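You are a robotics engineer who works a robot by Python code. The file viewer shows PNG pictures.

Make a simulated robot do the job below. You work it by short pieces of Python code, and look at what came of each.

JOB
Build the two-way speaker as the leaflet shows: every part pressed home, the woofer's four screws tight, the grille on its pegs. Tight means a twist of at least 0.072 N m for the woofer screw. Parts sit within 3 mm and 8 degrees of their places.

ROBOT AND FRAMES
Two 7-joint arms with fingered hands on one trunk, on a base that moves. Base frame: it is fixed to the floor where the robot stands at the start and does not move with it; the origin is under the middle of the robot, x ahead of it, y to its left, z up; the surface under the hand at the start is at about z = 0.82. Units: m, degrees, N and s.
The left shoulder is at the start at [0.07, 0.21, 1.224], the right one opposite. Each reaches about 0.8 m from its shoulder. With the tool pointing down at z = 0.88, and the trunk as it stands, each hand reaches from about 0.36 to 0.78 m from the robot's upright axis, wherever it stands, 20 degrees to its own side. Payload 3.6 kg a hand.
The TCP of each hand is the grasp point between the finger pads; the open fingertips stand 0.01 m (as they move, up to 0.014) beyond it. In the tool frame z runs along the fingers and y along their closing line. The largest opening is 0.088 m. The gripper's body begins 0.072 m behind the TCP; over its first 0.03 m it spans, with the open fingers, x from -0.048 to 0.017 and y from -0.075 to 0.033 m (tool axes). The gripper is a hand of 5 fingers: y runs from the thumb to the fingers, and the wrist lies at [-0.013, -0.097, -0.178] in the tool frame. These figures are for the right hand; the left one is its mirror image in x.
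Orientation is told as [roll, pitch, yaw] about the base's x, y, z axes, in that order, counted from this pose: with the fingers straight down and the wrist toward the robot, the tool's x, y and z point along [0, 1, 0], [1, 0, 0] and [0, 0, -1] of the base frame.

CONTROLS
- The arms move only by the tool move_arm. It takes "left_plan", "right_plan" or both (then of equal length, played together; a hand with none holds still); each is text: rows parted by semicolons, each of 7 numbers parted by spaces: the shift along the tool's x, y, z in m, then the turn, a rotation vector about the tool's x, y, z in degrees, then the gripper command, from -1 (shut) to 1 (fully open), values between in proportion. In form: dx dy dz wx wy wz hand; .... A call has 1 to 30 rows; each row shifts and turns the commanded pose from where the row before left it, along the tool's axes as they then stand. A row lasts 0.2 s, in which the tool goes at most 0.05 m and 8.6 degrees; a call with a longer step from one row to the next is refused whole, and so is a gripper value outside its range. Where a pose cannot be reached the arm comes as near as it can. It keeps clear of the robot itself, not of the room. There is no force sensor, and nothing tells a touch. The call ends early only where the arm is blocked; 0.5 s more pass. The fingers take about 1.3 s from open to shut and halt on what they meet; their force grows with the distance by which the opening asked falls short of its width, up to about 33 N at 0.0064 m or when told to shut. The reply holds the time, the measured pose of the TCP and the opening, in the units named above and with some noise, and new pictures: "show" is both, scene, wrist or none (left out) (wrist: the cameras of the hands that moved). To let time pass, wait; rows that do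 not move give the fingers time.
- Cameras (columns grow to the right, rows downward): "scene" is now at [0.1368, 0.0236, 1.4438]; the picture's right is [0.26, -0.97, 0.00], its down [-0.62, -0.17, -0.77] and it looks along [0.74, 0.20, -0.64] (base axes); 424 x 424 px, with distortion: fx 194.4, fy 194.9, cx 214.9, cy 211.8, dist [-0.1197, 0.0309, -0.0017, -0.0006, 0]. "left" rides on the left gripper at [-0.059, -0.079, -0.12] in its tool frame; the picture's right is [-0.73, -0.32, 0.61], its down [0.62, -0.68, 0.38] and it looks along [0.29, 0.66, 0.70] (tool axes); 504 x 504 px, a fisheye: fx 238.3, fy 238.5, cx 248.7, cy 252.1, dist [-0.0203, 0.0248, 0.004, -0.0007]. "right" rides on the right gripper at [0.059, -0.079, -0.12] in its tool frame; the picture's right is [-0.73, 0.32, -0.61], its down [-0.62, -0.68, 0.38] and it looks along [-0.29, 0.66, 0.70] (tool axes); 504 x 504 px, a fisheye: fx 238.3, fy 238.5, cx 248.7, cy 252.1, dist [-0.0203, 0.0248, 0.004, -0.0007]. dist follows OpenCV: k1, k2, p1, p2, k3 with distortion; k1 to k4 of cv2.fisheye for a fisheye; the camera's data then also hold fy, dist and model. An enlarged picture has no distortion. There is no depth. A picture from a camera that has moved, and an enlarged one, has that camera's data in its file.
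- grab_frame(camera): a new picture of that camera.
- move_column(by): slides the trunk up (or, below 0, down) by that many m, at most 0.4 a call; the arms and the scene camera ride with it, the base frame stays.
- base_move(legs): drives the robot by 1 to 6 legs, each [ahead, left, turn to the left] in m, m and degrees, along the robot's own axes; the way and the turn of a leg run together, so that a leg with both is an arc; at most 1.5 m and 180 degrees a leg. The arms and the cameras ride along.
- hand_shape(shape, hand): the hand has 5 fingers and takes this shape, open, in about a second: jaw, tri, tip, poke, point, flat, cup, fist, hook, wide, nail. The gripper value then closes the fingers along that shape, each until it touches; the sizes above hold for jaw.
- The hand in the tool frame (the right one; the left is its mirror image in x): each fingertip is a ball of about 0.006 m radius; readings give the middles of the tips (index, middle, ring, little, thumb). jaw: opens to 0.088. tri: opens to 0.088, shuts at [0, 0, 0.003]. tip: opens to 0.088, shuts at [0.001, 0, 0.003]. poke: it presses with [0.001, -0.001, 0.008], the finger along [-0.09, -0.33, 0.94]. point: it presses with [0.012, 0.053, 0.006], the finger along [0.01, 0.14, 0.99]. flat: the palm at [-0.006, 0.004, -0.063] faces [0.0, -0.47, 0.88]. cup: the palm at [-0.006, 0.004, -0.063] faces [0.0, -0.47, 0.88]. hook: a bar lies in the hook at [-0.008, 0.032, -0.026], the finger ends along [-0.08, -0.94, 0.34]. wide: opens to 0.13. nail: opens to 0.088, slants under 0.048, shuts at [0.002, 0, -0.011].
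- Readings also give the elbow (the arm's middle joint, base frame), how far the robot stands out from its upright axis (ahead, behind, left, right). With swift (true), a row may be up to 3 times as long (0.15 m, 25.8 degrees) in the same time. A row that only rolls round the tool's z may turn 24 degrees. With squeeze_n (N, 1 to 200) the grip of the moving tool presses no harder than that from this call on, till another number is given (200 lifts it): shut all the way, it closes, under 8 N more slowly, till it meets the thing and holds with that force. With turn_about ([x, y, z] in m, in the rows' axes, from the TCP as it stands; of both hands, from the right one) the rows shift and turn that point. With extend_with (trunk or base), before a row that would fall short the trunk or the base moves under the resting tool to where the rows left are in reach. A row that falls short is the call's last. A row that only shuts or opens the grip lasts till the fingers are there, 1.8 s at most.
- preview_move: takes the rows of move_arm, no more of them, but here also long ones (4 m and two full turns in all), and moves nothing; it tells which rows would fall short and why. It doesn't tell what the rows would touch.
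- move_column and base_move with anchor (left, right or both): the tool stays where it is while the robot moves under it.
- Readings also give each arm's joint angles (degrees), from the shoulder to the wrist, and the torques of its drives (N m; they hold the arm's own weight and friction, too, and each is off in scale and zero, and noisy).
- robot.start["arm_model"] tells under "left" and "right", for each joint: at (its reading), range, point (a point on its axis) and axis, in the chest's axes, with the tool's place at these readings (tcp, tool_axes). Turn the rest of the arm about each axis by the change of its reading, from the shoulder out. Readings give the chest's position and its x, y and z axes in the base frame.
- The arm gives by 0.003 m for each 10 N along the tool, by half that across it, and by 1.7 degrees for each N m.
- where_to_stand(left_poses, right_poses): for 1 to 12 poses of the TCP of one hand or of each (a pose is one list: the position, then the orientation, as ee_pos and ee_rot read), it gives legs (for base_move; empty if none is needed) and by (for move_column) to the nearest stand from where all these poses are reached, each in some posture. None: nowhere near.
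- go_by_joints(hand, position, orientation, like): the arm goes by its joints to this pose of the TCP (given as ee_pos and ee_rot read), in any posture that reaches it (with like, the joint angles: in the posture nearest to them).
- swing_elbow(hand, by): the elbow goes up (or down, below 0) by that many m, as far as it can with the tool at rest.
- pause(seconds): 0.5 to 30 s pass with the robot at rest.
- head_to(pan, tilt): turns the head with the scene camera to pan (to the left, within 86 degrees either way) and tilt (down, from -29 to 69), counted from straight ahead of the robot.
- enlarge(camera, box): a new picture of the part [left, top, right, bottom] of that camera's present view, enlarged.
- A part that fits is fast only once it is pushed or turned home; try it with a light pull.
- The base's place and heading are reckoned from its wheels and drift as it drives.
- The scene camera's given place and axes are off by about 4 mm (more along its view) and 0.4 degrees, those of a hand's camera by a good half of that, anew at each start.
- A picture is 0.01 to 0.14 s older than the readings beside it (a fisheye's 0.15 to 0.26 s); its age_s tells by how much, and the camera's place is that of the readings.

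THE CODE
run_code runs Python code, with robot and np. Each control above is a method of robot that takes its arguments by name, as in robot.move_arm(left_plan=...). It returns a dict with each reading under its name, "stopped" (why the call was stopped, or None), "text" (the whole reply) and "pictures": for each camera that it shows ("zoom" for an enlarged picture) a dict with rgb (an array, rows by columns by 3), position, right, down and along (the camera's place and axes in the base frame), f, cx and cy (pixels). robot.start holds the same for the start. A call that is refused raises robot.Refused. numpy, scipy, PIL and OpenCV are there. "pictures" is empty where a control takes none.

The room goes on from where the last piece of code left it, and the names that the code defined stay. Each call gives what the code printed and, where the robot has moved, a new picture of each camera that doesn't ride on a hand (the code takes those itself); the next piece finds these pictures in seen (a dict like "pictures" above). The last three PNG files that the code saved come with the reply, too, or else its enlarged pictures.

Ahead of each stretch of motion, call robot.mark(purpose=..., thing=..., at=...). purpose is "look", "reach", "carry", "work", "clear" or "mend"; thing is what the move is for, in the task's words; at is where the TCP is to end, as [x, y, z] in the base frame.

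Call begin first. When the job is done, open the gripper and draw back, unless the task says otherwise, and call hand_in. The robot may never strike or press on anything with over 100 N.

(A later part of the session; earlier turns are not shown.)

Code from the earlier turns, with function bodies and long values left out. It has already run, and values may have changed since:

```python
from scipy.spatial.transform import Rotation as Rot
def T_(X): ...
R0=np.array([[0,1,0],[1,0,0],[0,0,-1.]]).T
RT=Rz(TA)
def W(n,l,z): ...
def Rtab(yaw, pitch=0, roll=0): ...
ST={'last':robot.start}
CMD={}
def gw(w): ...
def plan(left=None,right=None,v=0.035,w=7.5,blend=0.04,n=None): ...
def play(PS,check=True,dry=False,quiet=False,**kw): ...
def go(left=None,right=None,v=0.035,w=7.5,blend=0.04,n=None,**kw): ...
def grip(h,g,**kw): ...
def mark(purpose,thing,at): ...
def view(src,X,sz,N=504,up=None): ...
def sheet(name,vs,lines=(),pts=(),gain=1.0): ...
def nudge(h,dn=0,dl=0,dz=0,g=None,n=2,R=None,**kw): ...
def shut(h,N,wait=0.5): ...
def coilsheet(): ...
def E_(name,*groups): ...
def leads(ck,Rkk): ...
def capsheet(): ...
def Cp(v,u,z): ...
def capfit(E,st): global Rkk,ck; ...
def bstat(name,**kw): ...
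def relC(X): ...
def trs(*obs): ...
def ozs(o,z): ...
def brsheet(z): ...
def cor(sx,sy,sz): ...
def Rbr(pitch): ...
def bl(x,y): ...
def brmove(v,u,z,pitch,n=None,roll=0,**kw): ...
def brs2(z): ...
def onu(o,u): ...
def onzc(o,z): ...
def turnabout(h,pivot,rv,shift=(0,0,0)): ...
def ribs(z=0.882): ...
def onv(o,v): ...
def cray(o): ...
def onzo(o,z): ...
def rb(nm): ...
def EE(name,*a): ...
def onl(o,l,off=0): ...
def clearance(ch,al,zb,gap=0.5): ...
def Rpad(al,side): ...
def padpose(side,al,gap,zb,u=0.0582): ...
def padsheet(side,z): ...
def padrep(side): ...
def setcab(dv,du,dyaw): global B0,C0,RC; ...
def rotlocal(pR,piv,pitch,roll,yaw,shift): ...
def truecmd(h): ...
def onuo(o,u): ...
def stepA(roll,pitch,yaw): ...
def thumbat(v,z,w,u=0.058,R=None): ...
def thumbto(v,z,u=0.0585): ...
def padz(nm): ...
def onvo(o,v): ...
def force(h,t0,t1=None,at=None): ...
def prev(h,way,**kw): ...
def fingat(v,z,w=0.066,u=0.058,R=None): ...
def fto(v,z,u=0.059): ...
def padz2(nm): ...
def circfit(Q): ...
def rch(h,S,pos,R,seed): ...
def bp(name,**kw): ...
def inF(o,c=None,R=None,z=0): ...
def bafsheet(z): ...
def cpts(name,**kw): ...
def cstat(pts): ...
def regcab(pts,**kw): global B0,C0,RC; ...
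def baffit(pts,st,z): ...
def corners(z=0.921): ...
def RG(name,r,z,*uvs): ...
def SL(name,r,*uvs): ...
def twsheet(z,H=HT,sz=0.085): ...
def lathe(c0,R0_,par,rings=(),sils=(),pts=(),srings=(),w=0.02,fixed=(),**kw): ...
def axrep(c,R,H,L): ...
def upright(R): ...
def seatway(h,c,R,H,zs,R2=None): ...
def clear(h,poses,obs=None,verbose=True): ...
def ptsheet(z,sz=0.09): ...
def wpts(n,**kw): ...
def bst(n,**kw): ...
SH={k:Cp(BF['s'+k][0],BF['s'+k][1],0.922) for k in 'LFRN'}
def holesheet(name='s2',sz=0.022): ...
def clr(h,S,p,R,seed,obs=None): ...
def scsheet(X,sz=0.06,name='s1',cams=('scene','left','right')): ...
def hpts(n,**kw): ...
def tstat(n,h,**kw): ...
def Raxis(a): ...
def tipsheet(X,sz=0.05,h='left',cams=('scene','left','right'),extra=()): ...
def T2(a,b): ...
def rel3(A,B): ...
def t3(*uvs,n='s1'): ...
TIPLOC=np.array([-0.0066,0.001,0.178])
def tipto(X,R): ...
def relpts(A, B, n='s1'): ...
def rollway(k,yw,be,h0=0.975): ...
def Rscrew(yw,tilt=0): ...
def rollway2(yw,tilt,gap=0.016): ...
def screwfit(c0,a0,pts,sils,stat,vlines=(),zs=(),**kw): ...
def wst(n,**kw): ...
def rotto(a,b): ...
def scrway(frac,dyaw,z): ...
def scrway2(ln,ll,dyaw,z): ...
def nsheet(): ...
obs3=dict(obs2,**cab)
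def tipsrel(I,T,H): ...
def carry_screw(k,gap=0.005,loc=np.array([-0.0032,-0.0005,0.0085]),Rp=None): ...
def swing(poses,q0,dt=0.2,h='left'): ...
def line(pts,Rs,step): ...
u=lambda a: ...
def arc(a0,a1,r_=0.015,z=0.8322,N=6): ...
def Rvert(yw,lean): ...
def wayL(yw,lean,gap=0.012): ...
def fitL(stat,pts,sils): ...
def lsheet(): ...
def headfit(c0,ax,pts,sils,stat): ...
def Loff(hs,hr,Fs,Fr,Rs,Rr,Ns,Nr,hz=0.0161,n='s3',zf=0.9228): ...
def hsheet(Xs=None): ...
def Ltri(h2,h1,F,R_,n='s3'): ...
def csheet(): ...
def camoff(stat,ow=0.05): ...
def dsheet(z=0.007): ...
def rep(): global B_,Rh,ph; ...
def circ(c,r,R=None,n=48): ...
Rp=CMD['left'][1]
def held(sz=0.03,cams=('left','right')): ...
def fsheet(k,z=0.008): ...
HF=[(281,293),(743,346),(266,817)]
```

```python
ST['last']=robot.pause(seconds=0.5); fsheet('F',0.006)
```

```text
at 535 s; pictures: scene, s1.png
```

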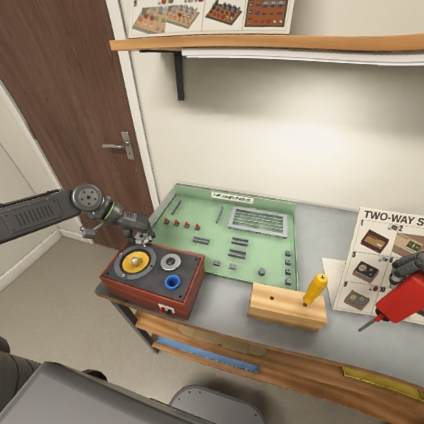

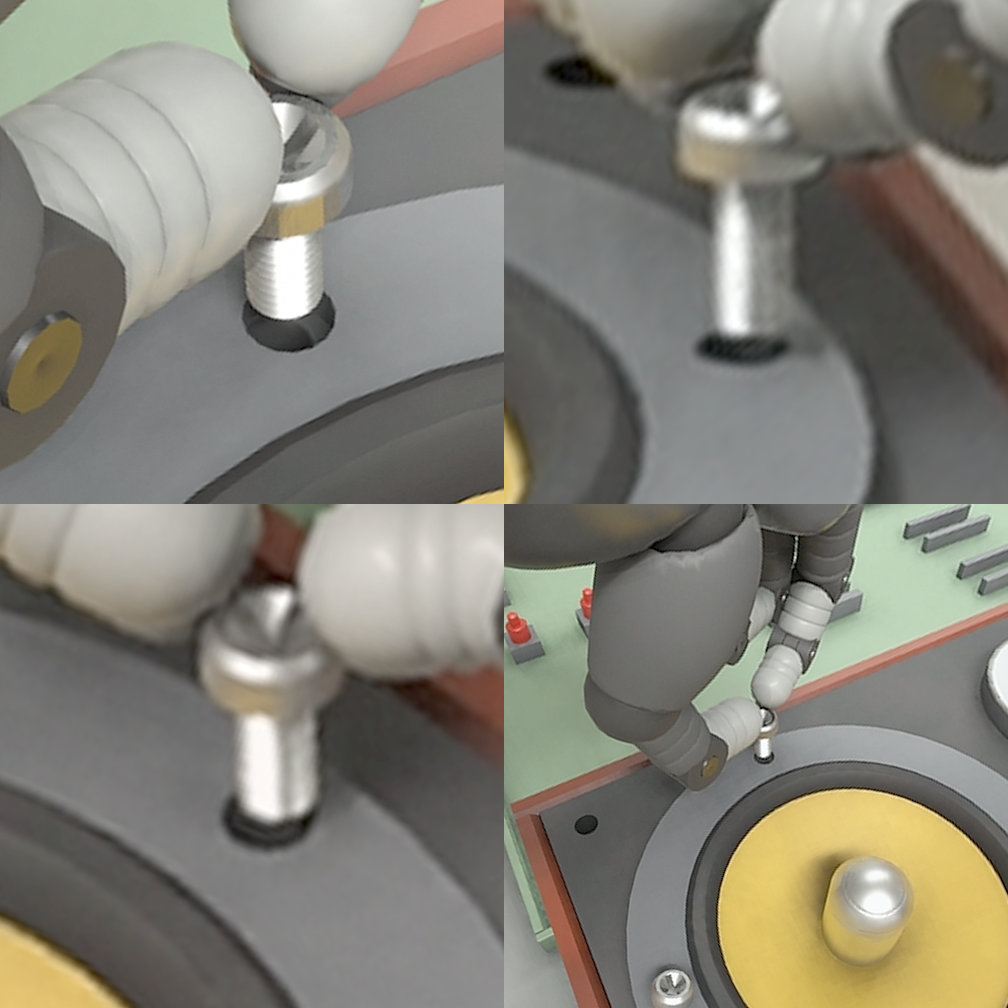

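```python
d_=relpts([(285,299),(754,326),(277,802)],[(289,318),(743,348),(266,817)])
```

```text
rel (n,l,z) mm [ 0.67 -0.16  1.29] res 0.2 ref [0.5264 0.2718 0.922 ]
at 535 s; pictures: none, as the robot has not moved
```

```python
p=CMD['left'][0]
r=play({'left':[(p+W(-0.0007,0.0001,dz),Rp,-1) for dz in (0,-0.0002,-0.001,-0.002,-0.0033,-0.005,-0.0068,-0.008,-0.008)]}); print(r['left_fingertips'])
fsheet('F',0.004)
```

```text
left T [0.5321 0.2741 0.9252] err mm [ 0.1  2.6 -0.7] deg [-0.2 -0.3 -0.1] w 0.0022 q [  89   84 -100  108  118  -50  -52] elb [0.22 0.47 1.15]
[[-0.003, 0.0076, -0.0102], [0.0066, -0.0041, -0.0453], [0.0204, -0.0051, -0.0511], [0.0312, -0.0066, -0.0561], [-0.0021, -0.0081, -0.011]]
at 537 s; pictures: scene, s1.png
```

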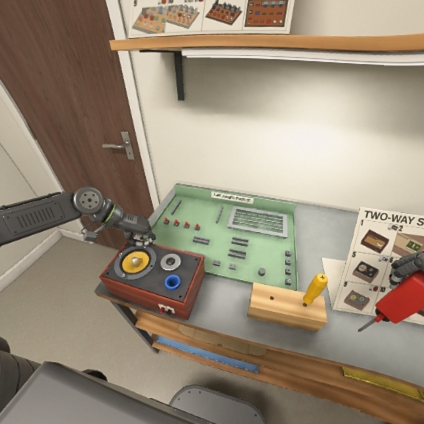

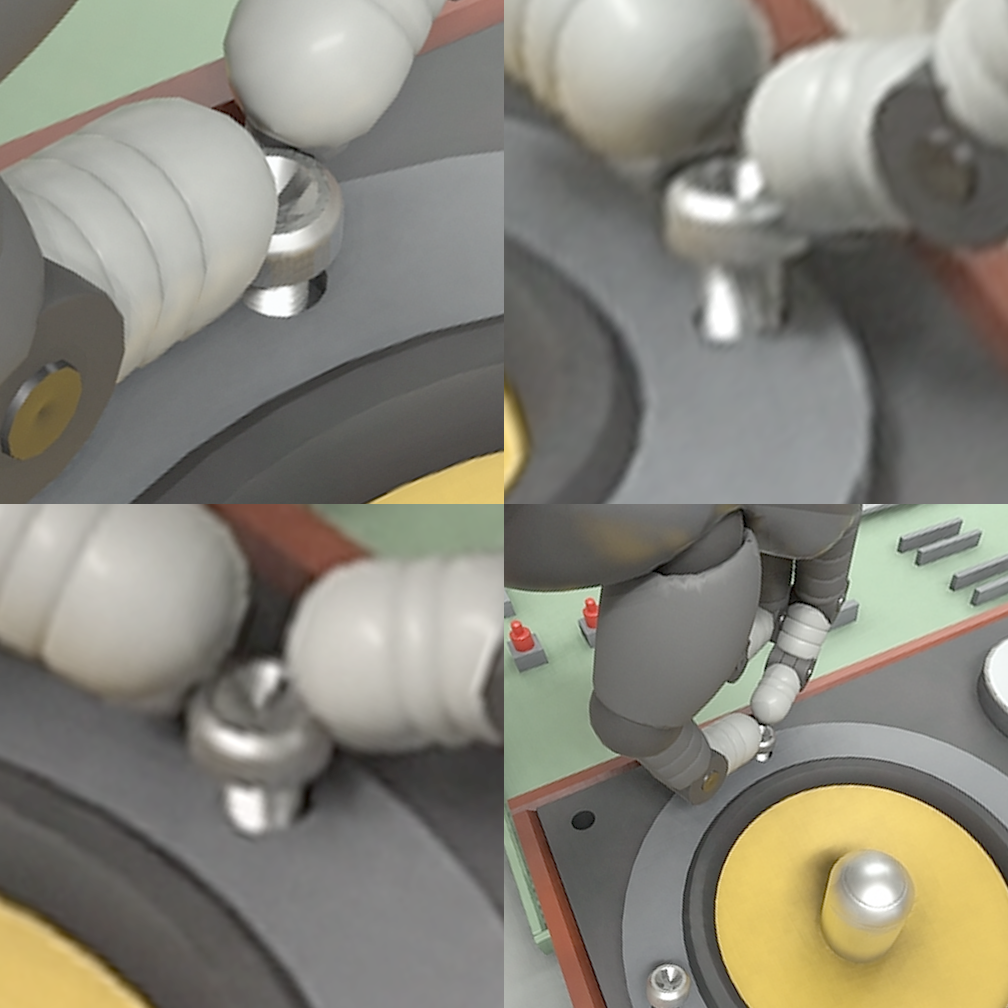

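```python
p=CMD['left'][0]
r=play({'left':[(p+W(0,-0.0002,dz),Rp,-1) for dz in (-0.0008,-0.0016,-0.0016)]},quiet=True)
mark('clear','woofer screw',p+[0,0,0.02])
r=grip('left',gw(0.011),squeeze_n=200); fsheet('F',0.004)
```

```text
left T [0.5318 0.2728 0.925 ] err mm [-0.1  1.6  0.7] deg [-0.2 -0.2 -0.2] w 0.0106 q [  89   84 -100  108  118  -50  -52] elb [0.22 0.47 1.15]
at 539 s; pictures: scene, s1.png
```

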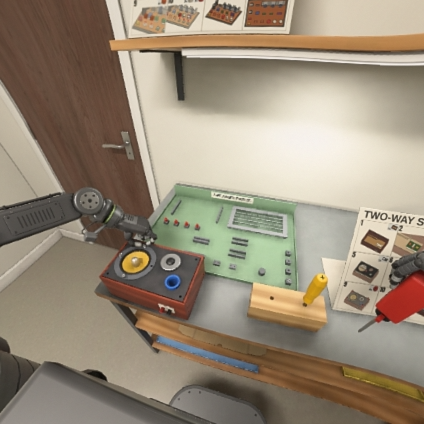

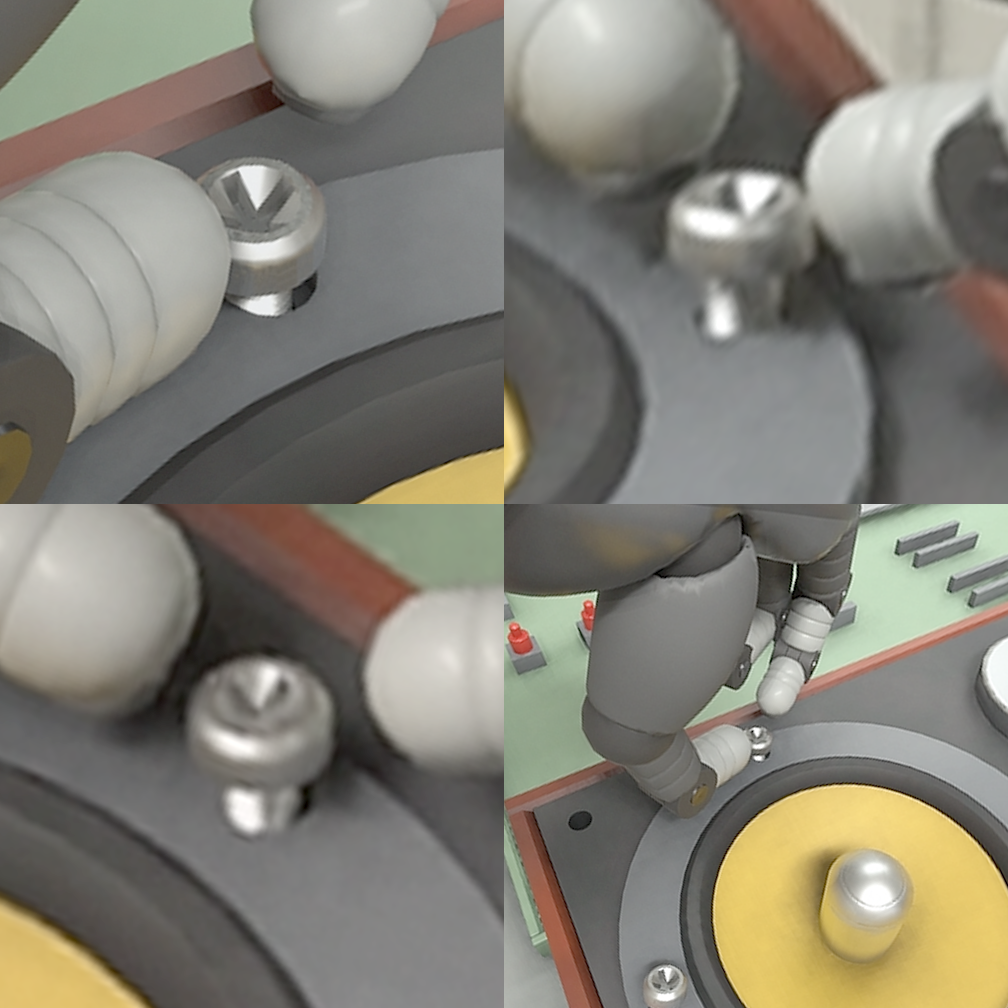

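```python
p=CMD['left'][0]; Rp4=Rtab(-65,3)
S4t=W(0.5852,-0.1673,0.8432)
P4=W(0.6267-0.037-0.0008,-0.1675-0.0004,0.8307)
way=[(p+W(0.002,0,0.018),None,None),(W(0.60,0.16,0.955),None,None),(W(0.60,-0.10,0.90),Rp4,None),(P4+[0,0,0.03],Rp4,None),(P4+[0,0,0.008],Rp4,None)]
PS=plan(left=way,blend=0.03); print(len(PS['left']),clear('left',PS['left'],obs3))
mark('reach','woofer screw',P4)
r=play(PS); print(r['left_fingertips'])
scsheet(S4t+[0,0,0.004],0.04)
```

```text
17 ({'yellow': (np.float64(0.034), 'cam'), 'leaflet': (np.float64(0.101), 'palm'), 'block': (np.float64(0.043), 'flange'), 'cab': (np.float64(0.051), 'fore'), 'plug': (np.float64(0.059), 'palm')}, array([ 65.,  13., -85.,  86.,  60., -48.,   9.]), array([0.44, 0.2 , 1.03]))
left T [ 0.5886 -0.1676  0.8399] err mm [-0.3  0.3  1.2] deg [-0.   0.1  0.1] w 0.0105 q [  87   10 -112   87   70  -29   25] elb [0.47 0.19 1.13]
[[-0.0019, 0.0114, -0.0102], [0.0085, -0.0043, -0.0399], [0.0207, -0.0063, -0.0466], [0.0321, -0.0071, -0.0523], [-0.0029, -0.0111, -0.0111]]
at 543 s; pictures: scene, s1.png
```

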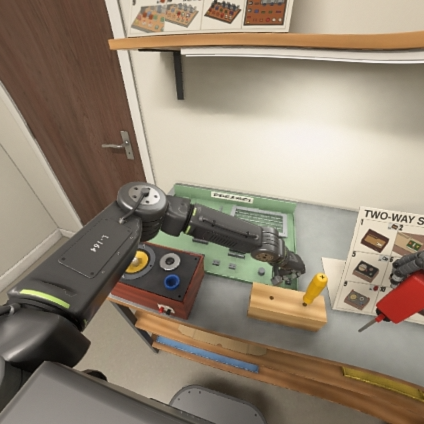

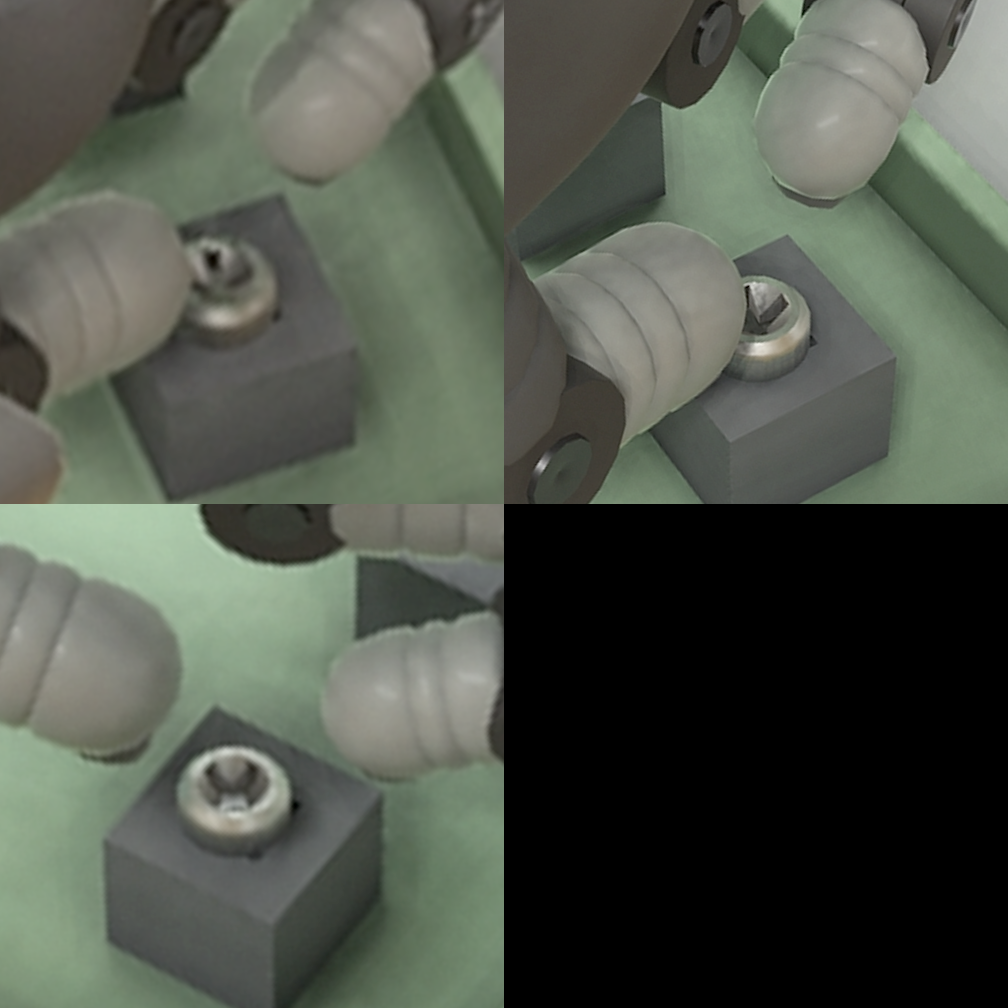

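```python
m=tipsrel([(319,115),(823,128),(395,707)],[(113,272),(662,305),(103,668)],[(217,270),(757,305),(233,784)])
print('mid (n,l,z)',(m@RT*1000).round(2))
```

```text
rel (n,l,z) mm [  6.42 -10.59   9.06] res 0.7 ref [ 0.5836 -0.1669  0.8429]
rel (n,l,z) mm [-3.38 10.35 10.  ] res 0.4 ref [ 0.5836 -0.1669  0.8429]
tips mid rel head top: tool [ 1.33  1.24 -9.48]
mid (n,l,z) [ 1.52 -0.12  9.53]
at 543 s; pictures: none, as the robot has not moved
```

```python
p=CMD['left'][0]
r=play({'left':[(p+W(-0.0011,0.0003,dz),Rp4,gw(0.011)) for dz in (-0.002,-0.005,-0.007,-0.0078,-0.0078)]})
scsheet(S4t+[0,0,0.0],0.035)
```

```text
left T [ 0.5866 -0.1671  0.8341] err mm [-1.2  0.5  3.2] deg [-0.2  0.   0.2] w 0.0107 q [  86   10 -112   87   69  -28   25] elb [0.47 0.19 1.12]
at 544 s; pictures: scene, s1.png
```

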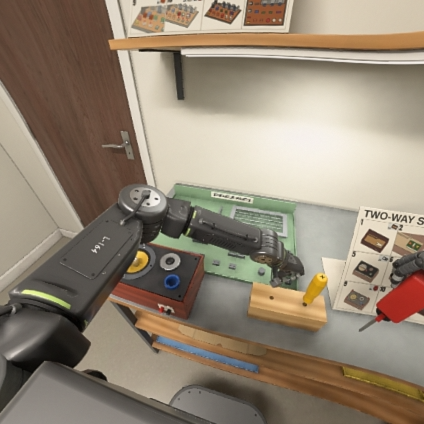

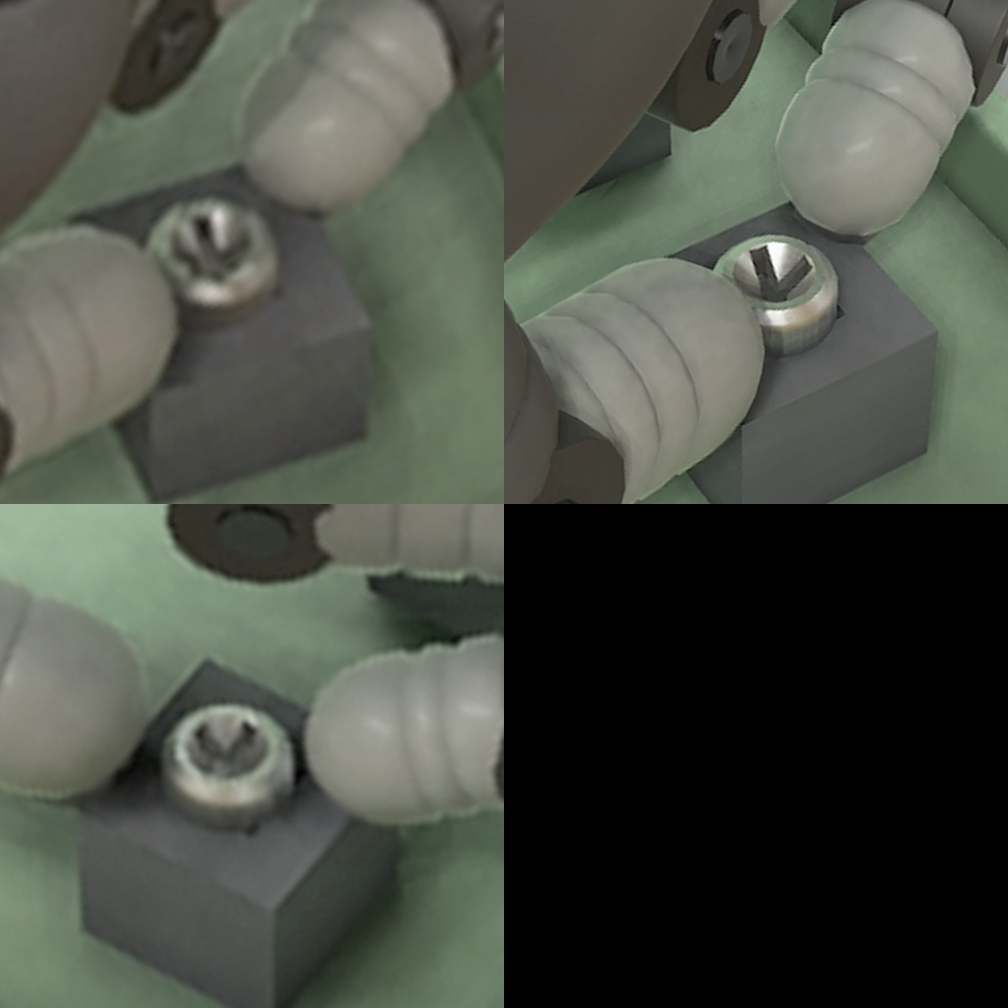

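```python
m=tipsrel([(320,136),(853,155),(391,742)],[(88,313),(668,352),(55,708)],[(210,241),(773,271),(227,744)])
mt=m@Rp4*1000
if abs(mt[0]-0.6)<1.0 and abs(mt[1])<1.6 and -mt[2]<3.2:
    shut('left',3)
    mark('carry','woofer screw',SH['R']+[0,0,0.003])
    r=nudge('left',0,0,0.021,n=6); print(r['left_fingertips'])
    scsheet(S4t+[0,0,0.014],0.04)
```

```text
rel (n,l,z) mm [  5.17 -10.     1.5 ] res 0.3 ref [ 0.5827 -0.1669  0.8442]
rel (n,l,z) mm [-4.81 10.73  2.45] res 0.5 ref [ 0.5827 -0.1669  0.8442]
tips mid rel head top: tool [ 0.32 -0.15 -1.99]
width 0.0045 [[-0.0033, 0.0079, -0.01], [0.0082, -0.0031, -0.0437], [-0.0021, -0.009, -0.0123]]
left T [ 0.5867 -0.1657  0.8531] err mm [-1.1  1.9  1.2] deg [-0.1  0.   0.1] w 0.0033 q [  88   11 -111   89   71  -30   25] elb [0.47 0.2  1.13]
[[-0.0033, 0.0063, -0.0102], [0.008, -0.0034, -0.044], [0.0219, -0.0069, -0.0497], [0.0287, -0.0069, -0.056], [-0.0021, -0.0094, -0.0111]]
at 547 s; pictures: scene, s1.png
```

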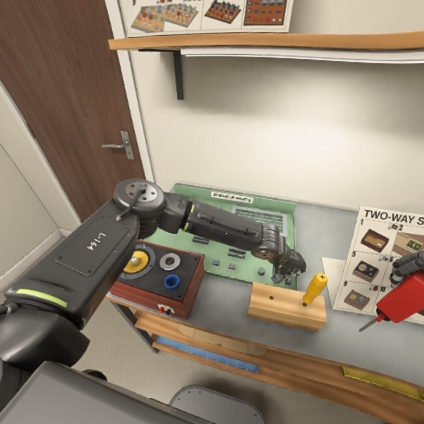

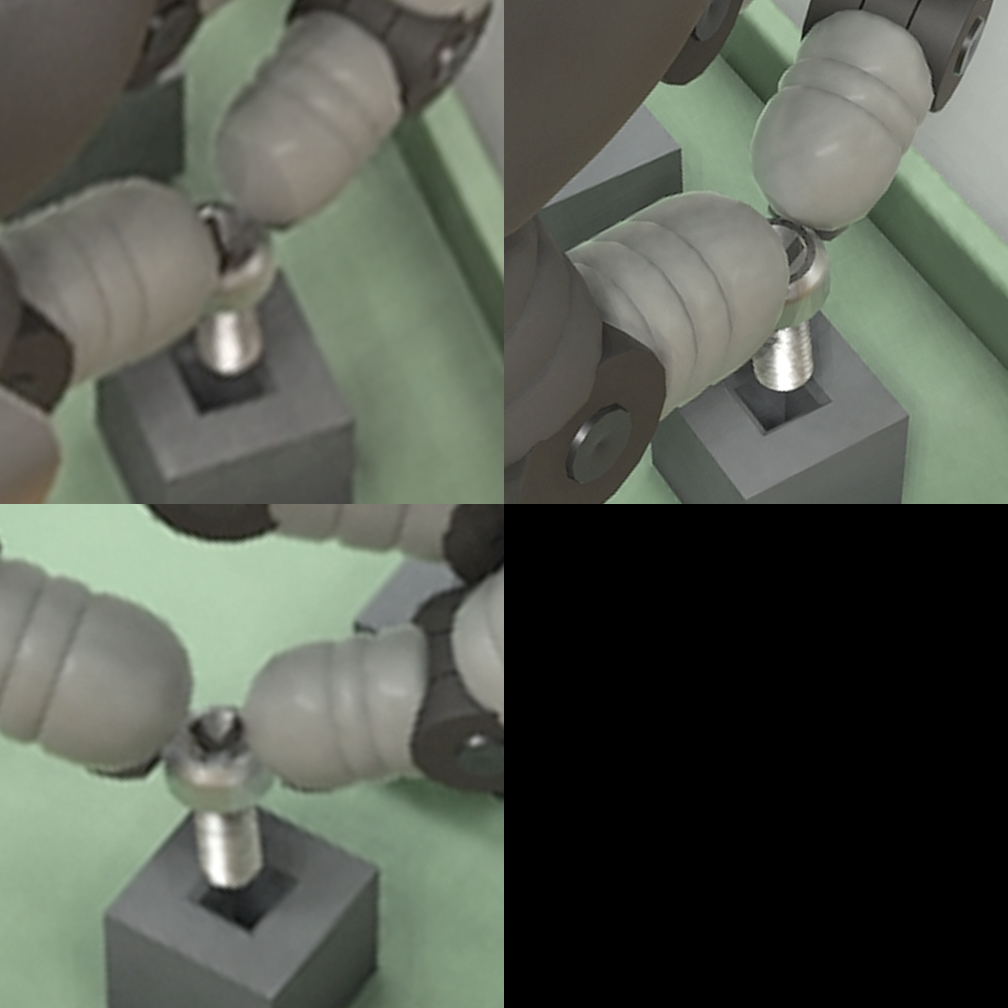

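```python
H_=[(217,228),(782,248),(216,730)]
m=tipsrel([(281,160),(823,158),(312,720)],[(138,256),(708,272),(114,685)],H_)
d_=relpts([(231,359),(783,375),(230,874)],H_)
TL4=np.array([-0.0027,-0.0008,-0.0106])+(d_-m)@Rp4; print(TL4)
PRh=SH['R']+[0,0,0.004]-Rp4@TL4-W(0.0002,0.0012,-0.0004)
leg1=[(W(0.592,-0.14,0.864),None,None),(W(0.625,0.11,0.868),None,None)]
leg2=[(W(0.607,0.19,0.908),None,None),(W(0.575,0.214,0.95),None,None),(PRh+[0,0,0.007],None,None),(PRh,None,None)]
print(prev('left',leg1+leg2)); PSa=plan(left=leg1+leg2,v=0.02,blend=0.03); print(clear('left',PSa['left'],obs3))
r=go(left=leg1,v=0.0125,blend=0.02); print(r['left_fingertips'])
held()
```

```text
rel (n,l,z) mm [ 3.71 -6.56  2.16] res 0.5 ref [ 0.5811 -0.1667  0.862 ]
rel (n,l,z) mm [-2.59  7.67  3.52] res 0.3 ref [ 0.5811 -0.1667  0.862 ]
tips mid rel head top: tool [ 0.75 -0.12 -2.85]
rel (n,l,z) mm [  0.4   -1.07 -17.66] res 0.5 ref [ 0.5811 -0.1667  0.862 ]
[-0.0035 -0.0005  0.0099]
every row is in reach
({'yellow': (np.float64(0.04), 'cam'), 'leaflet': (np.float64(0.107), 'palm'), 'block': (np.float64(0.052), 'palm'), 'cab': (np.float64(0.037), 'flange'), 'plug': (np.float64(0.047), 'palm')}, array([ 53.,  89., -62., 125., 109., -49., -40.]), array([0.19, 0.47, 1.15]))
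left T [0.624  0.1115 0.8678] err mm [-1.   1.5 -0.2] deg [-0.1  0.   0.2] w 0.0023 q [  87   52 -106   95  109  -35  -35] elb [0.37 0.39 1.13]
[[-0.0027, 0.0076, -0.0097], [0.008, -0.0034, -0.044], [0.0215, -0.0058, -0.051], [0.0287, -0.0069, -0.056], [-0.0017, -0.0079, -0.012]]
at 553 s; pictures: scene, s1.png
```

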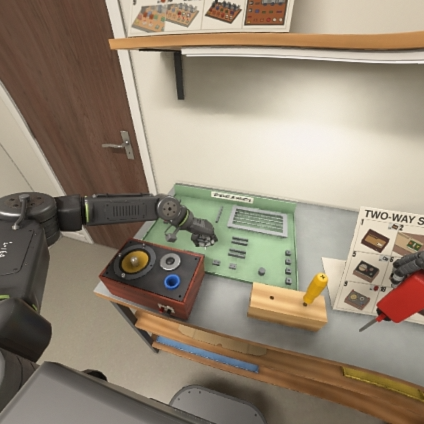

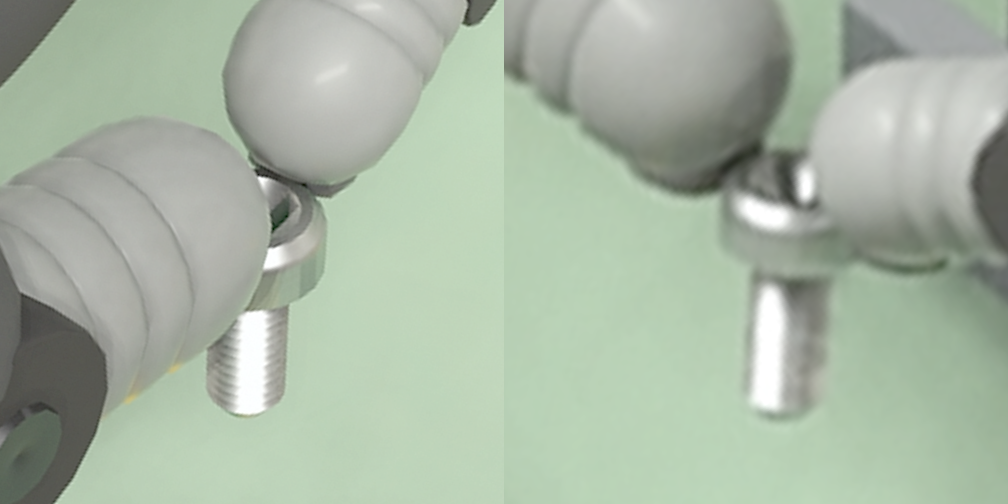

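```python
PS=plan(left=leg2,v=0.014,blend=0.03); PS['left']+=[PS['left'][-1]]*2; print(len(PS['left']))
r=play(PS); print(r['left_fingertips']); fsheet('R')
```

```text
22
left T [0.4766 0.2225 0.9372] err mm [-0.9  1.4  0.8] deg [-0.1  0.   0.2] w 0.0016 q [ 88  90 -98 125 109 -48 -41] elb [0.19 0.47 1.15]
[[-0.0031, 0.0066, -0.0101], [0.008, -0.0034, -0.044], [0.0215, -0.0058, -0.051], [0.0287, -0.0069, -0.056], [-0.0018, -0.0088, -0.0111]]
at 557 s; pictures: scene, s1.png
```

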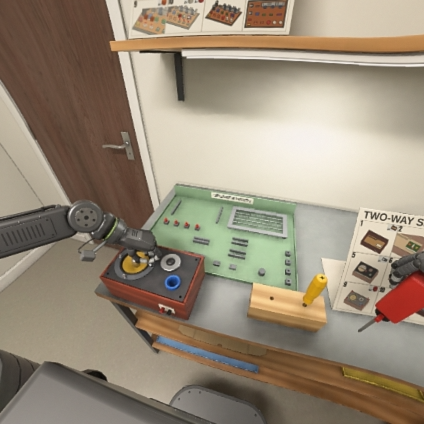

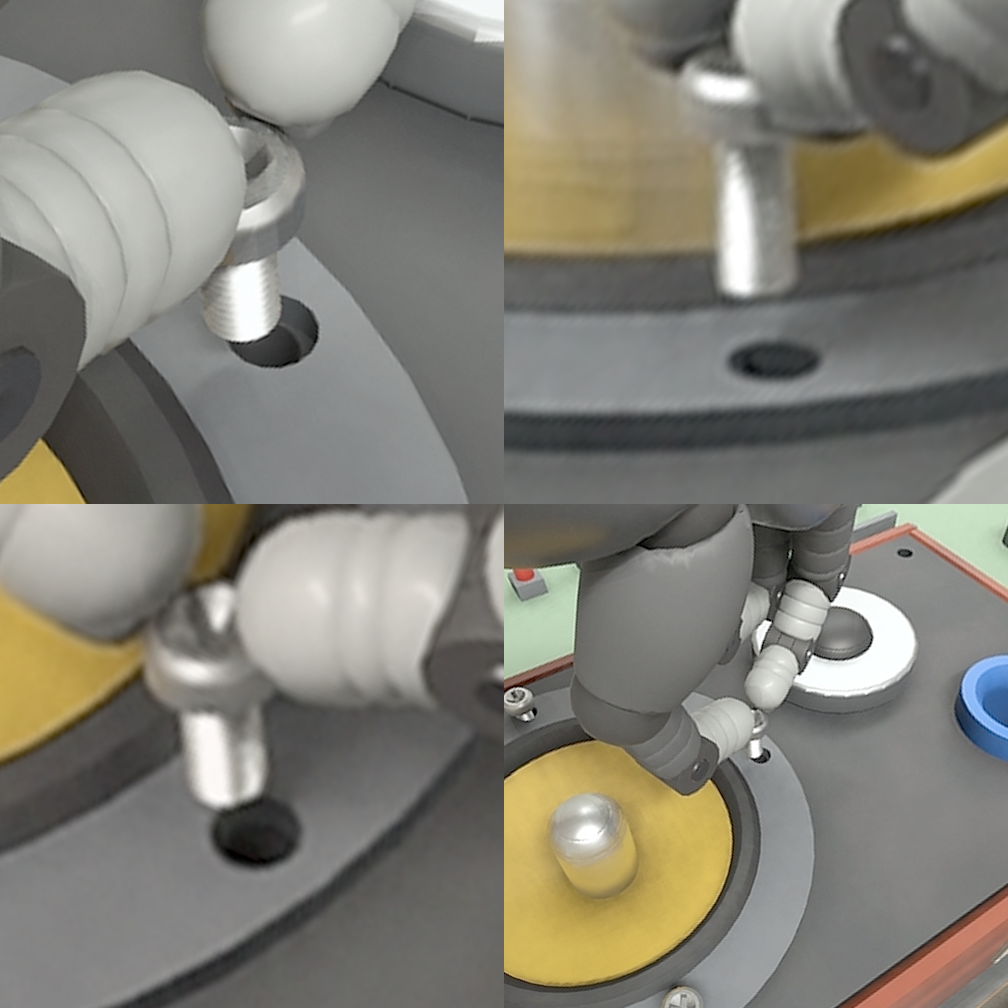

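```python
HR=[(274,331),(775,360),(256,833)]
d_=relpts([(241,321),(758,285),(229,790)],HR)
d2=relpts([(244,163),(748,62),(207,618)],HR)
p=CMD['left'][0]; dd=-d_+[0,0,0.0014]; print(dd@RT)
r=play({'left':[(p+dd*f_,Rp4,-1) for f_ in (0.5,1,1,1)]}); fsheet('R',0.006)
```

```text
rel (n,l,z) mm [-0.48  2.5   3.61] res 0.6 ref [0.4741 0.2198 0.9219]
rel (n,l,z) mm [-1.06  3.22 19.75] res 0.2 ref [0.4741 0.2198 0.9219]
[ 0.0005 -0.0025 -0.0022]
left T [0.475  0.2214 0.9354] err mm [-3.   2.8  1.3] deg [-0.1  0.   0.2] w 0.0029 q [ 88  89 -98 125 109 -48 -40] elb [0.19 0.47 1.15]
at 558 s; pictures: scene, s1.png
```

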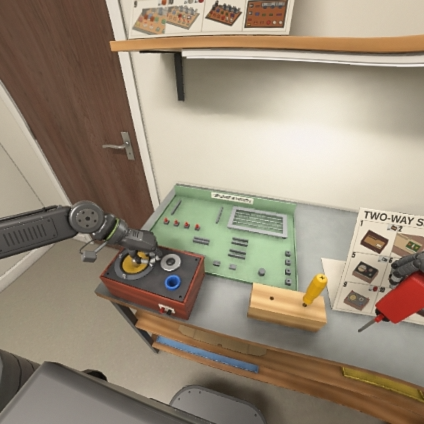

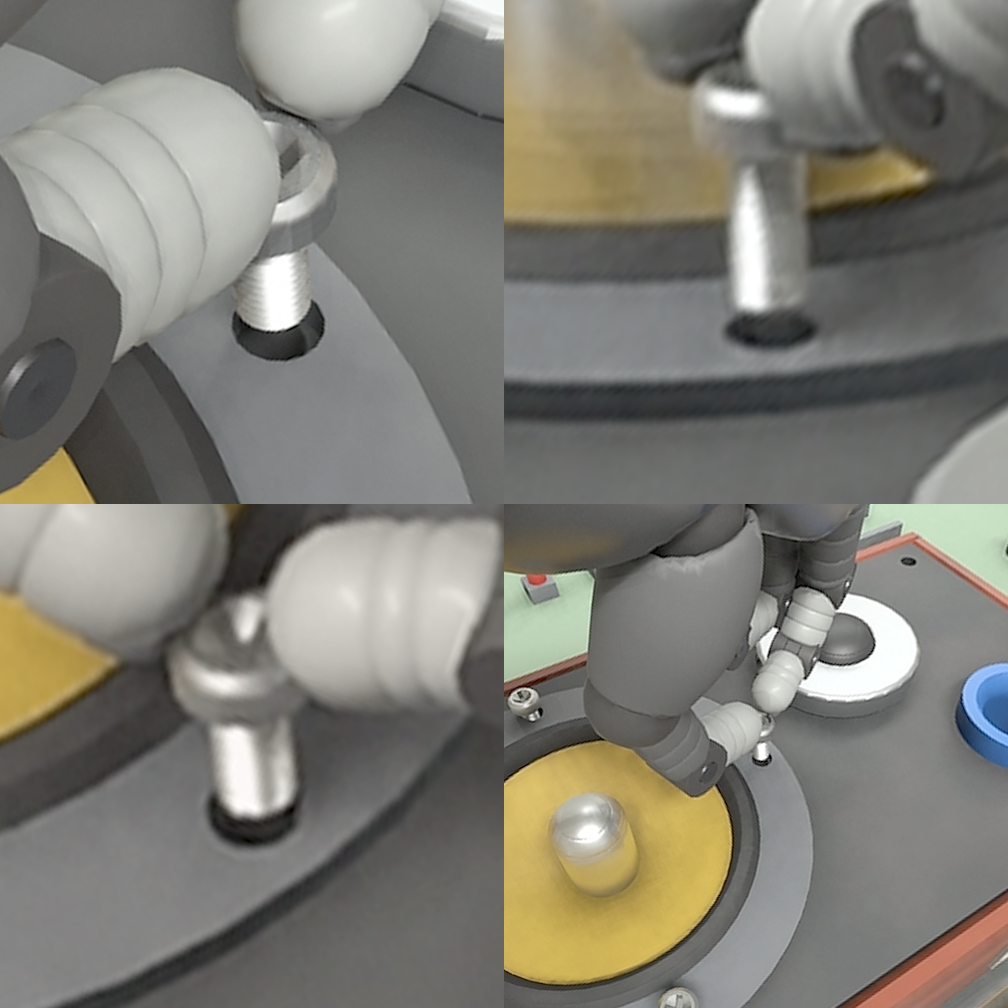

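```python
d_=relpts([(272,311),(769,304),(257,797)],[(279,326),(771,329),(253,817)])
if np.linalg.norm(d_[:2])<0.0007:
    p=CMD['left'][0]
    r=play({'left':[(p+W(0.00004*-dz*1000,-0.00006*-dz*1000,dz),Rp4,-1) for dz in (-0.0007,-0.0017,-0.003,-0.005,-0.007,-0.0085,-0.0085)]}); print(r['left_fingertips'])
    fsheet('R',0.004)
```

```text
rel (n,l,z) mm [0.21 0.27 1.61] res 0.3 ref [0.4737 0.2199 0.9218]
left T [0.4787 0.2208 0.9265] err mm [0.4 2.7 0.9] deg [-0.1  0.   0.2] w 0.0032 q [ 87  89 -99 125 108 -46 -41] elb [0.19 0.47 1.15]
[[-0.0031, 0.0066, -0.0101], [0.008, -0.0034, -0.044], [0.0215, -0.0058, -0.051], [0.0287, -0.0069, -0.056], [-0.0018, -0.0088, -0.0111]]
at 560 s; pictures: scene, s1.png
```

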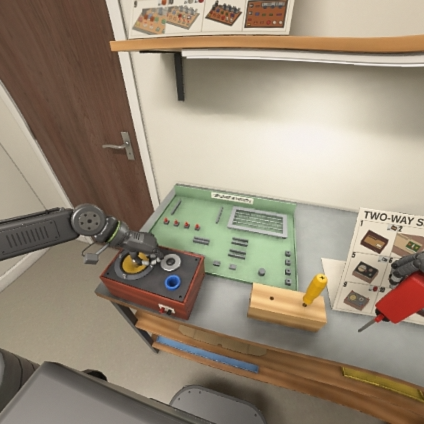

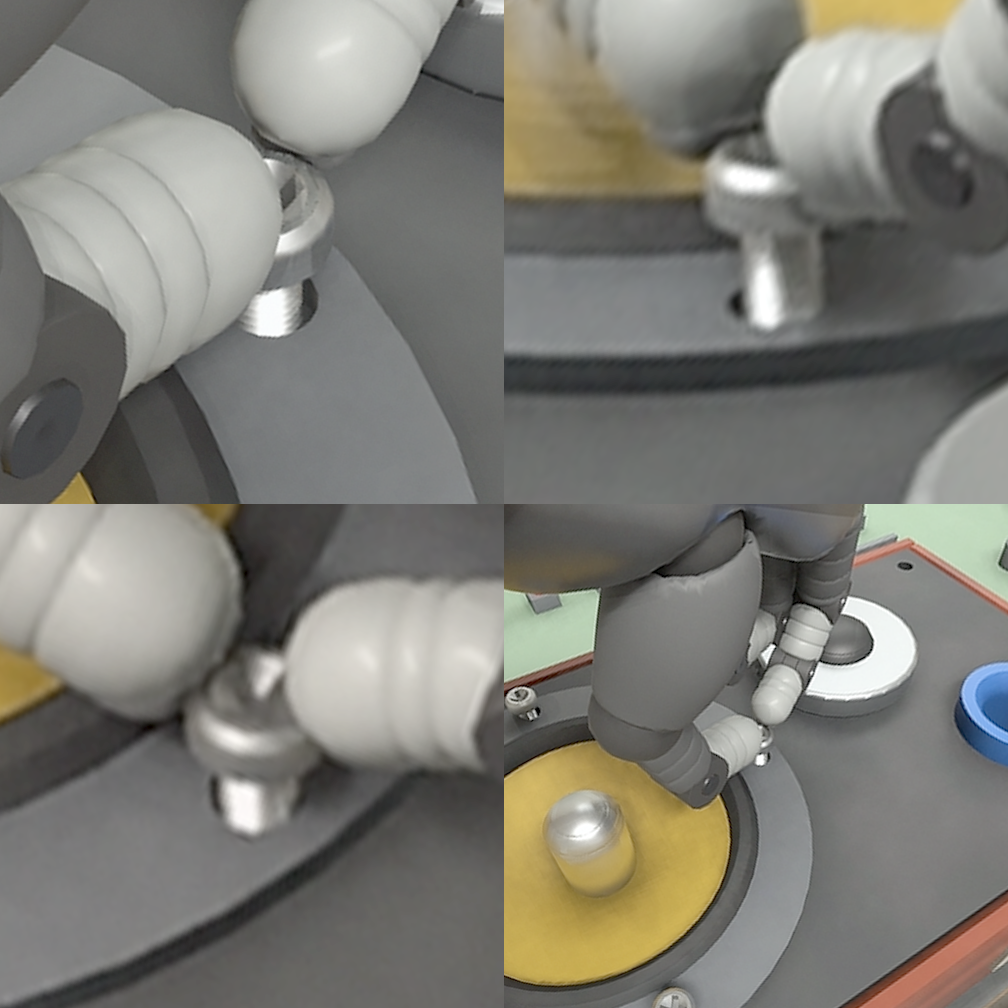

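```python
p=CMD['left'][0]
r=play({'left':[(p+W(-0.0002,-0.0002,dz),Rp4,-1) for dz in (-0.001,-0.002,-0.002)]},quiet=True)
Pk=W(0.585,0.405,0.975); Rk=Rtab(-95,3)
mark('clear','woofer screw',Pk)
r=grip('left',gw(0.012),squeeze_n=200); fsheet('R',0.004)
p=CMD['left'][0]; way=[(p+W(0,0,0.03),None,None),(W(0.53,0.30,0.985),None,None),(Pk,Rk,gw(0.02))]
print(prev('left',way)); PS=plan(left=way,blend=0.03); print(len(PS['left']),clear('left',PS['left'],obs3))
```

```text
left T [0.4772 0.2208 0.9234] err mm [-0.9  2.9 -0.2] deg [-0.1  0.   0.2] w 0.0123 q [ 87  89 -99 125 108 -46 -41] elb [0.19 0.47 1.15]
left hand would fall short: row 4, 5 (row 4: joint 3, 6 at its end (1 is at the shoulder); short by 0.01 m and 2.0 degrees; no clear posture reaches the last pose from here; it does with the base 0.1 m ahead and 0.0 to the left; it does with the tool turned by [15.0, 3.0, 0.0] degrees about the base axes; with extend_with the robot looks for a place from which the rows are in reach)
10 ({'yellow': (np.float64(0.372), 'palm'), 'leaflet': (np.float64(0.49), 'palm'), 'block': (np.float64(0.288), 'palm'), 'cab': (np.float64(0.061), 'palm'), 'plug': (np.float64(0.046), 'palm')}, array([ 121.,   62., -145.,   64.,  153.,  -79., -111.]), array([0.31, 0.42, 1.22]))
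at 562 s; pictures: scene, s1.png
```

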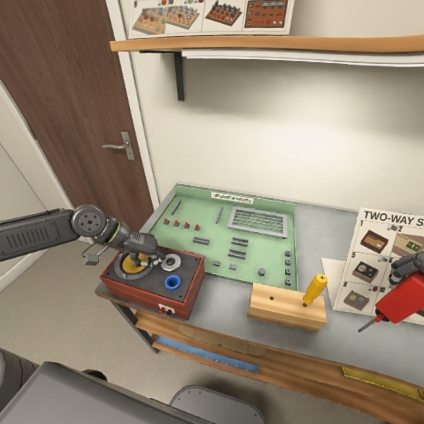

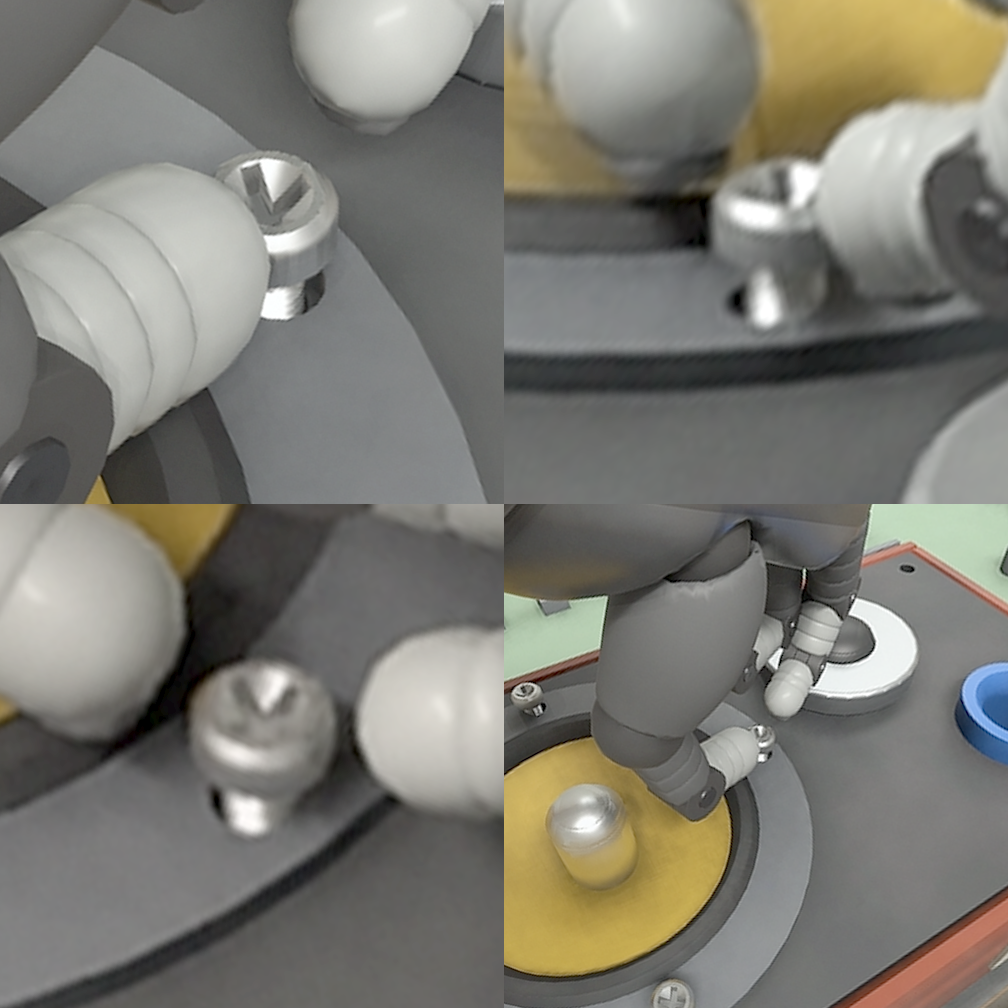

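```python
p=CMD['left'][0]; Pk=W(0.565,0.39,0.985); Rk=Rtab(-70,15)
wayl=[(p+W(0,0,0.03),None,None),(W(0.53,0.30,0.985),None,None),(Pk,Rk,gw(0.02))]
print(prev('left',wayl)); PSl=plan(left=wayl,blend=0.03); print(len(PSl['left']),clear('left',PSl['left'],obs3))
pr,Rr=CMD['right']; print(T_(pr+Rr@TIPLOC),Rot.from_matrix(RT.T@Rr@R0.T).as_euler('xyz',degrees=True))
for yw in (45,60,75,90):
    Rd=Rtab(yw,0); out=[]
    for k in 'RNFL':
        X_=tipto(SH[k]+[0,0,0.012],Rd)
        out.append(prev('right',[(pr+[0,0,0.1],None,None),(tipto(W(0.44,0.05,1.0),Rd),Rd,None),(X_,Rd,None),(X_-[0,0,0.02],Rd,None)])[:150])
    print(yw,out)
```

```text
every row is in reach
9 ({'yellow': (np.float64(0.372), 'palm'), 'leaflet': (np.float64(0.49), 'palm'), 'block': (np.float64(0.288), 'palm'), 'cab': (np.float64(0.061), 'palm'), 'plug': (np.float64(0.046), 'palm')}, array([ 75.,  79., -77.,  72., 140., -79., -84.]), array([0.24, 0.46, 1.14]))
[ 0.45 -0.32  0.9 ] [ 0.  0. 45.]
45 ['every row is in reach', "right hand would fall short: row 8, 9 (row 8: the arm would meet the robot's body; short by 0.047 m and 0.0 degrees; no clear posture reaches the last", "right hand would fall short: row 8, 9 (row 8: the arm would meet the robot's body; short by 0.034 m and 0.0 degrees; no clear posture reaches the last", "right hand would fall short: row 8, 9, 10 (row 8: the arm would meet the robot's body; short by 0.023 m and 0.0 degrees; no clear posture reaches the "]
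60 ['every row is in reach', "right hand would fall short: row 8, 9 (row 8: the arm would meet the robot's body; short by 0.025 m and 0.0 degrees; no clear posture reaches the last", "right hand would fall short: row 8, 9 (row 8: the arm would meet the robot's body; short by 0.017 m and 0.0 degrees; no clear posture reaches the last", "right hand would fall short: row 8, 9, 10 (row 8: the arm would meet the robot's body; short by 0.009 m and 0.0 degrees; no clear posture reaches the "]
75 ['every row is in reach', "right hand would fall short: row 8, 9 (row 8: the arm would meet the robot's body; short by 0.015 m and 0.0 degrees; the last pose is in reach with th", "right hand would fall short: row 8, 9 (row 8: the arm would meet the robot's body; short by 0.016 m and 0.0 degrees; no clear posture reaches the last", "right hand would fall short: row 9, 10 (row 9: the arm would meet the robot's body; short by 0.067 m and 0.0 degrees; no clear posture reaches the las"]
90 ['every row is in reach', 'right hand would fall short: row 8, 9 (row 8: the arm would meet the other arm; short by 0.015 m and 0.0 degrees; the last pose is in reach with the t', 'right hand would fall short: row 8, 9 (row 8: joint 2 at its end (1 is at the shoulder); short by 0.02 m and 0.0 degrees; no clear posture reaches the', "right hand would fall short: row 9, 10 (row 9: the arm would meet the robot's body; short by 0.067 m and 0.0 degrees; no clear posture reaches the las"]
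at 562 s; pictures: scene
```

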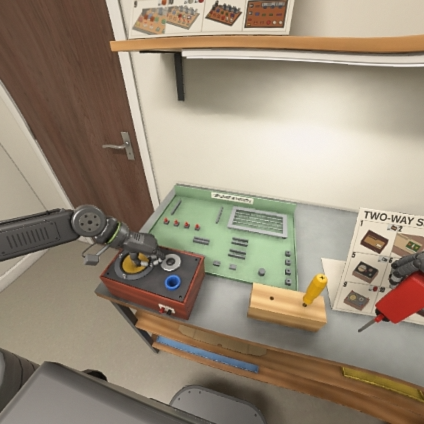

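```python
r=play(PSl)
for yw in (30,45,60,75):
    Rd=Rtab(yw,0); out=[]
    for k in 'NFL':
        X_=tipto(SH[k]+[0,0,0.012],Rd)
        out.append(prev('right',[(pr+[0,0,0.1],None,None),(tipto(W(0.44,0.05,1.0),Rd),Rd,None),(X_,Rd,None),(X_-[0,0,0.02],Rd,None)])[:330])
    print(yw,*out,sep='\n   ')
WC=Cp(0,0.055,0.925)
sheet('s1',[view('left',WC,0.17),view('scene',WC,0.17)],gain=1.4)
```

```text
left T [0.565  0.3933 0.9847] err mm [-0.   3.3 -0.3] deg [-0.2 -0.2 -0.1] w 0.0189 q [ 85  79 -89  71 143 -78 -86] elb [0.24 0.46 1.15]
30
   right hand would fall short: row 7, 8, 9 (row 7: the arm would meet the robot's body; short by 0.004 m and 0.0 degrees; no clear posture reaches the last pose from here; it does with the base 0.0 m ahead and 0.1 to the left; it does with the tool turned by [21.0, 21.0, 0.0] degrees about the base axes; with extend_with the robot
   right hand would fall short: row 8, 9 (row 8: the arm would meet the robot's body; short by 0.06 m and 0.0 degrees; no clear posture reaches the last pose from here; it does with the base 0.071 m ahead and 0.071 to the left; it does with the tool turned by [15.0, 0.0, 0.0] degrees about the base axes; with extend_with the robot 
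   right hand would fall short: row 8, 9, 10 (row 8: the arm would meet the robot's body; short by 0.057 m and 0.0 degrees; no clear posture reaches the last pose from here; it does with the base 0.0 m ahead and 0.1 to the left; with extend_with the robot looks for a place from which the rows are in reach)
45
   right hand would fall short: row 8, 9 (row 8: the arm would meet the robot's body; short by 0.047 m and 0.0 degrees; no clear posture reaches the last pose from here; it does with the base 0.071 m ahead and 0.071 to the left; it does with the tool turned by [7.0, 13.0, 0.0] degrees about the base axes; with extend_with the robot
   right hand would fall short: row 8, 9 (row 8: the arm would meet the robot's body; short by 0.034 m and 0.0 degrees; no clear posture reaches the last pose from here; it does with the base 0.071 m ahead and 0.071 to the left; it does with the tool turned by [7.0, 13.0, 0.0] degrees about the base axes; with extend_with the robot
   right hand would fall short: row 8, 9, 10 (row 8: the arm would meet the robot's body; short by 0.023 m and 0.0 degrees; no clear posture reaches the last pose from here; it does with the base 0.0 m ahead and 0.1 to the left; it does with the tool turned by [29.0, 8.0, 0.0] degrees about the base axes; with extend_with the robot
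60
   right hand would fall short: row 8, 9 (row 8: the arm would meet the robot's body; short by 0.025 m and 0.0 degrees; no clear posture reaches the last pose from here; it does with the base 0.071 m ahead and 0.071 to the left; it does with the tool turned by [4.0, 15.0, 0.0] degrees about the base axes; with extend_with the robot
   right hand would fall short: row 8, 9 (row 8: the arm would meet the robot's body; short by 0.017 m and 0.0 degrees; no clear posture reaches the last pose from here; it does with the base 0.071 m ahead and 0.071 to the left; it does with the tool turned by [13.0, 8.0, 0.0] degrees about the base axes; with extend_with the robot
   right hand would fall short: row 8, 9, 10 (row 8: the arm would meet the robot's body; short by 0.009 m and 0.0 degrees; no clear posture reaches the last pose from here; it does with the base 0.071 m ahead and 0.071 to the left; it does with the tool turned by [26.0, 15.0, 0.0] degrees about the base axes; with extend_with the 
75
   right hand would fall short: row 8, 9 (row 8: the arm would meet the robot's body; short by 0.009 m and 0.0 degrees; the last pose is in reach with the trunk moved by 0.05 m; with extend_with the robot looks for a place from which the rows are in reach)
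   right hand would fall short: row 8, 9 (row 8: the arm would meet the robot's body; short by 0.016 m and 0.0 degrees; no clear posture reaches the last pose from here; it does with the base 0.071 m ahead and 0.071 to the left; it does with the tool turned by [11.0, 11.0, 0.0] degrees about the base axes; with extend_with the robo
   right hand would fall short: row 9, 10 (row 9: the arm would meet the robot's body; short by 0.067 m and 0.0 degrees; no clear posture reaches the last pose from here; it does with the base 0.071 m ahead and 0.071 to the left; it does with the tool turned by [21.0, 21.0, 0.0] degrees about the base axes; with extend_with the rob
at 564 s; pictures: scene, s1.png
```

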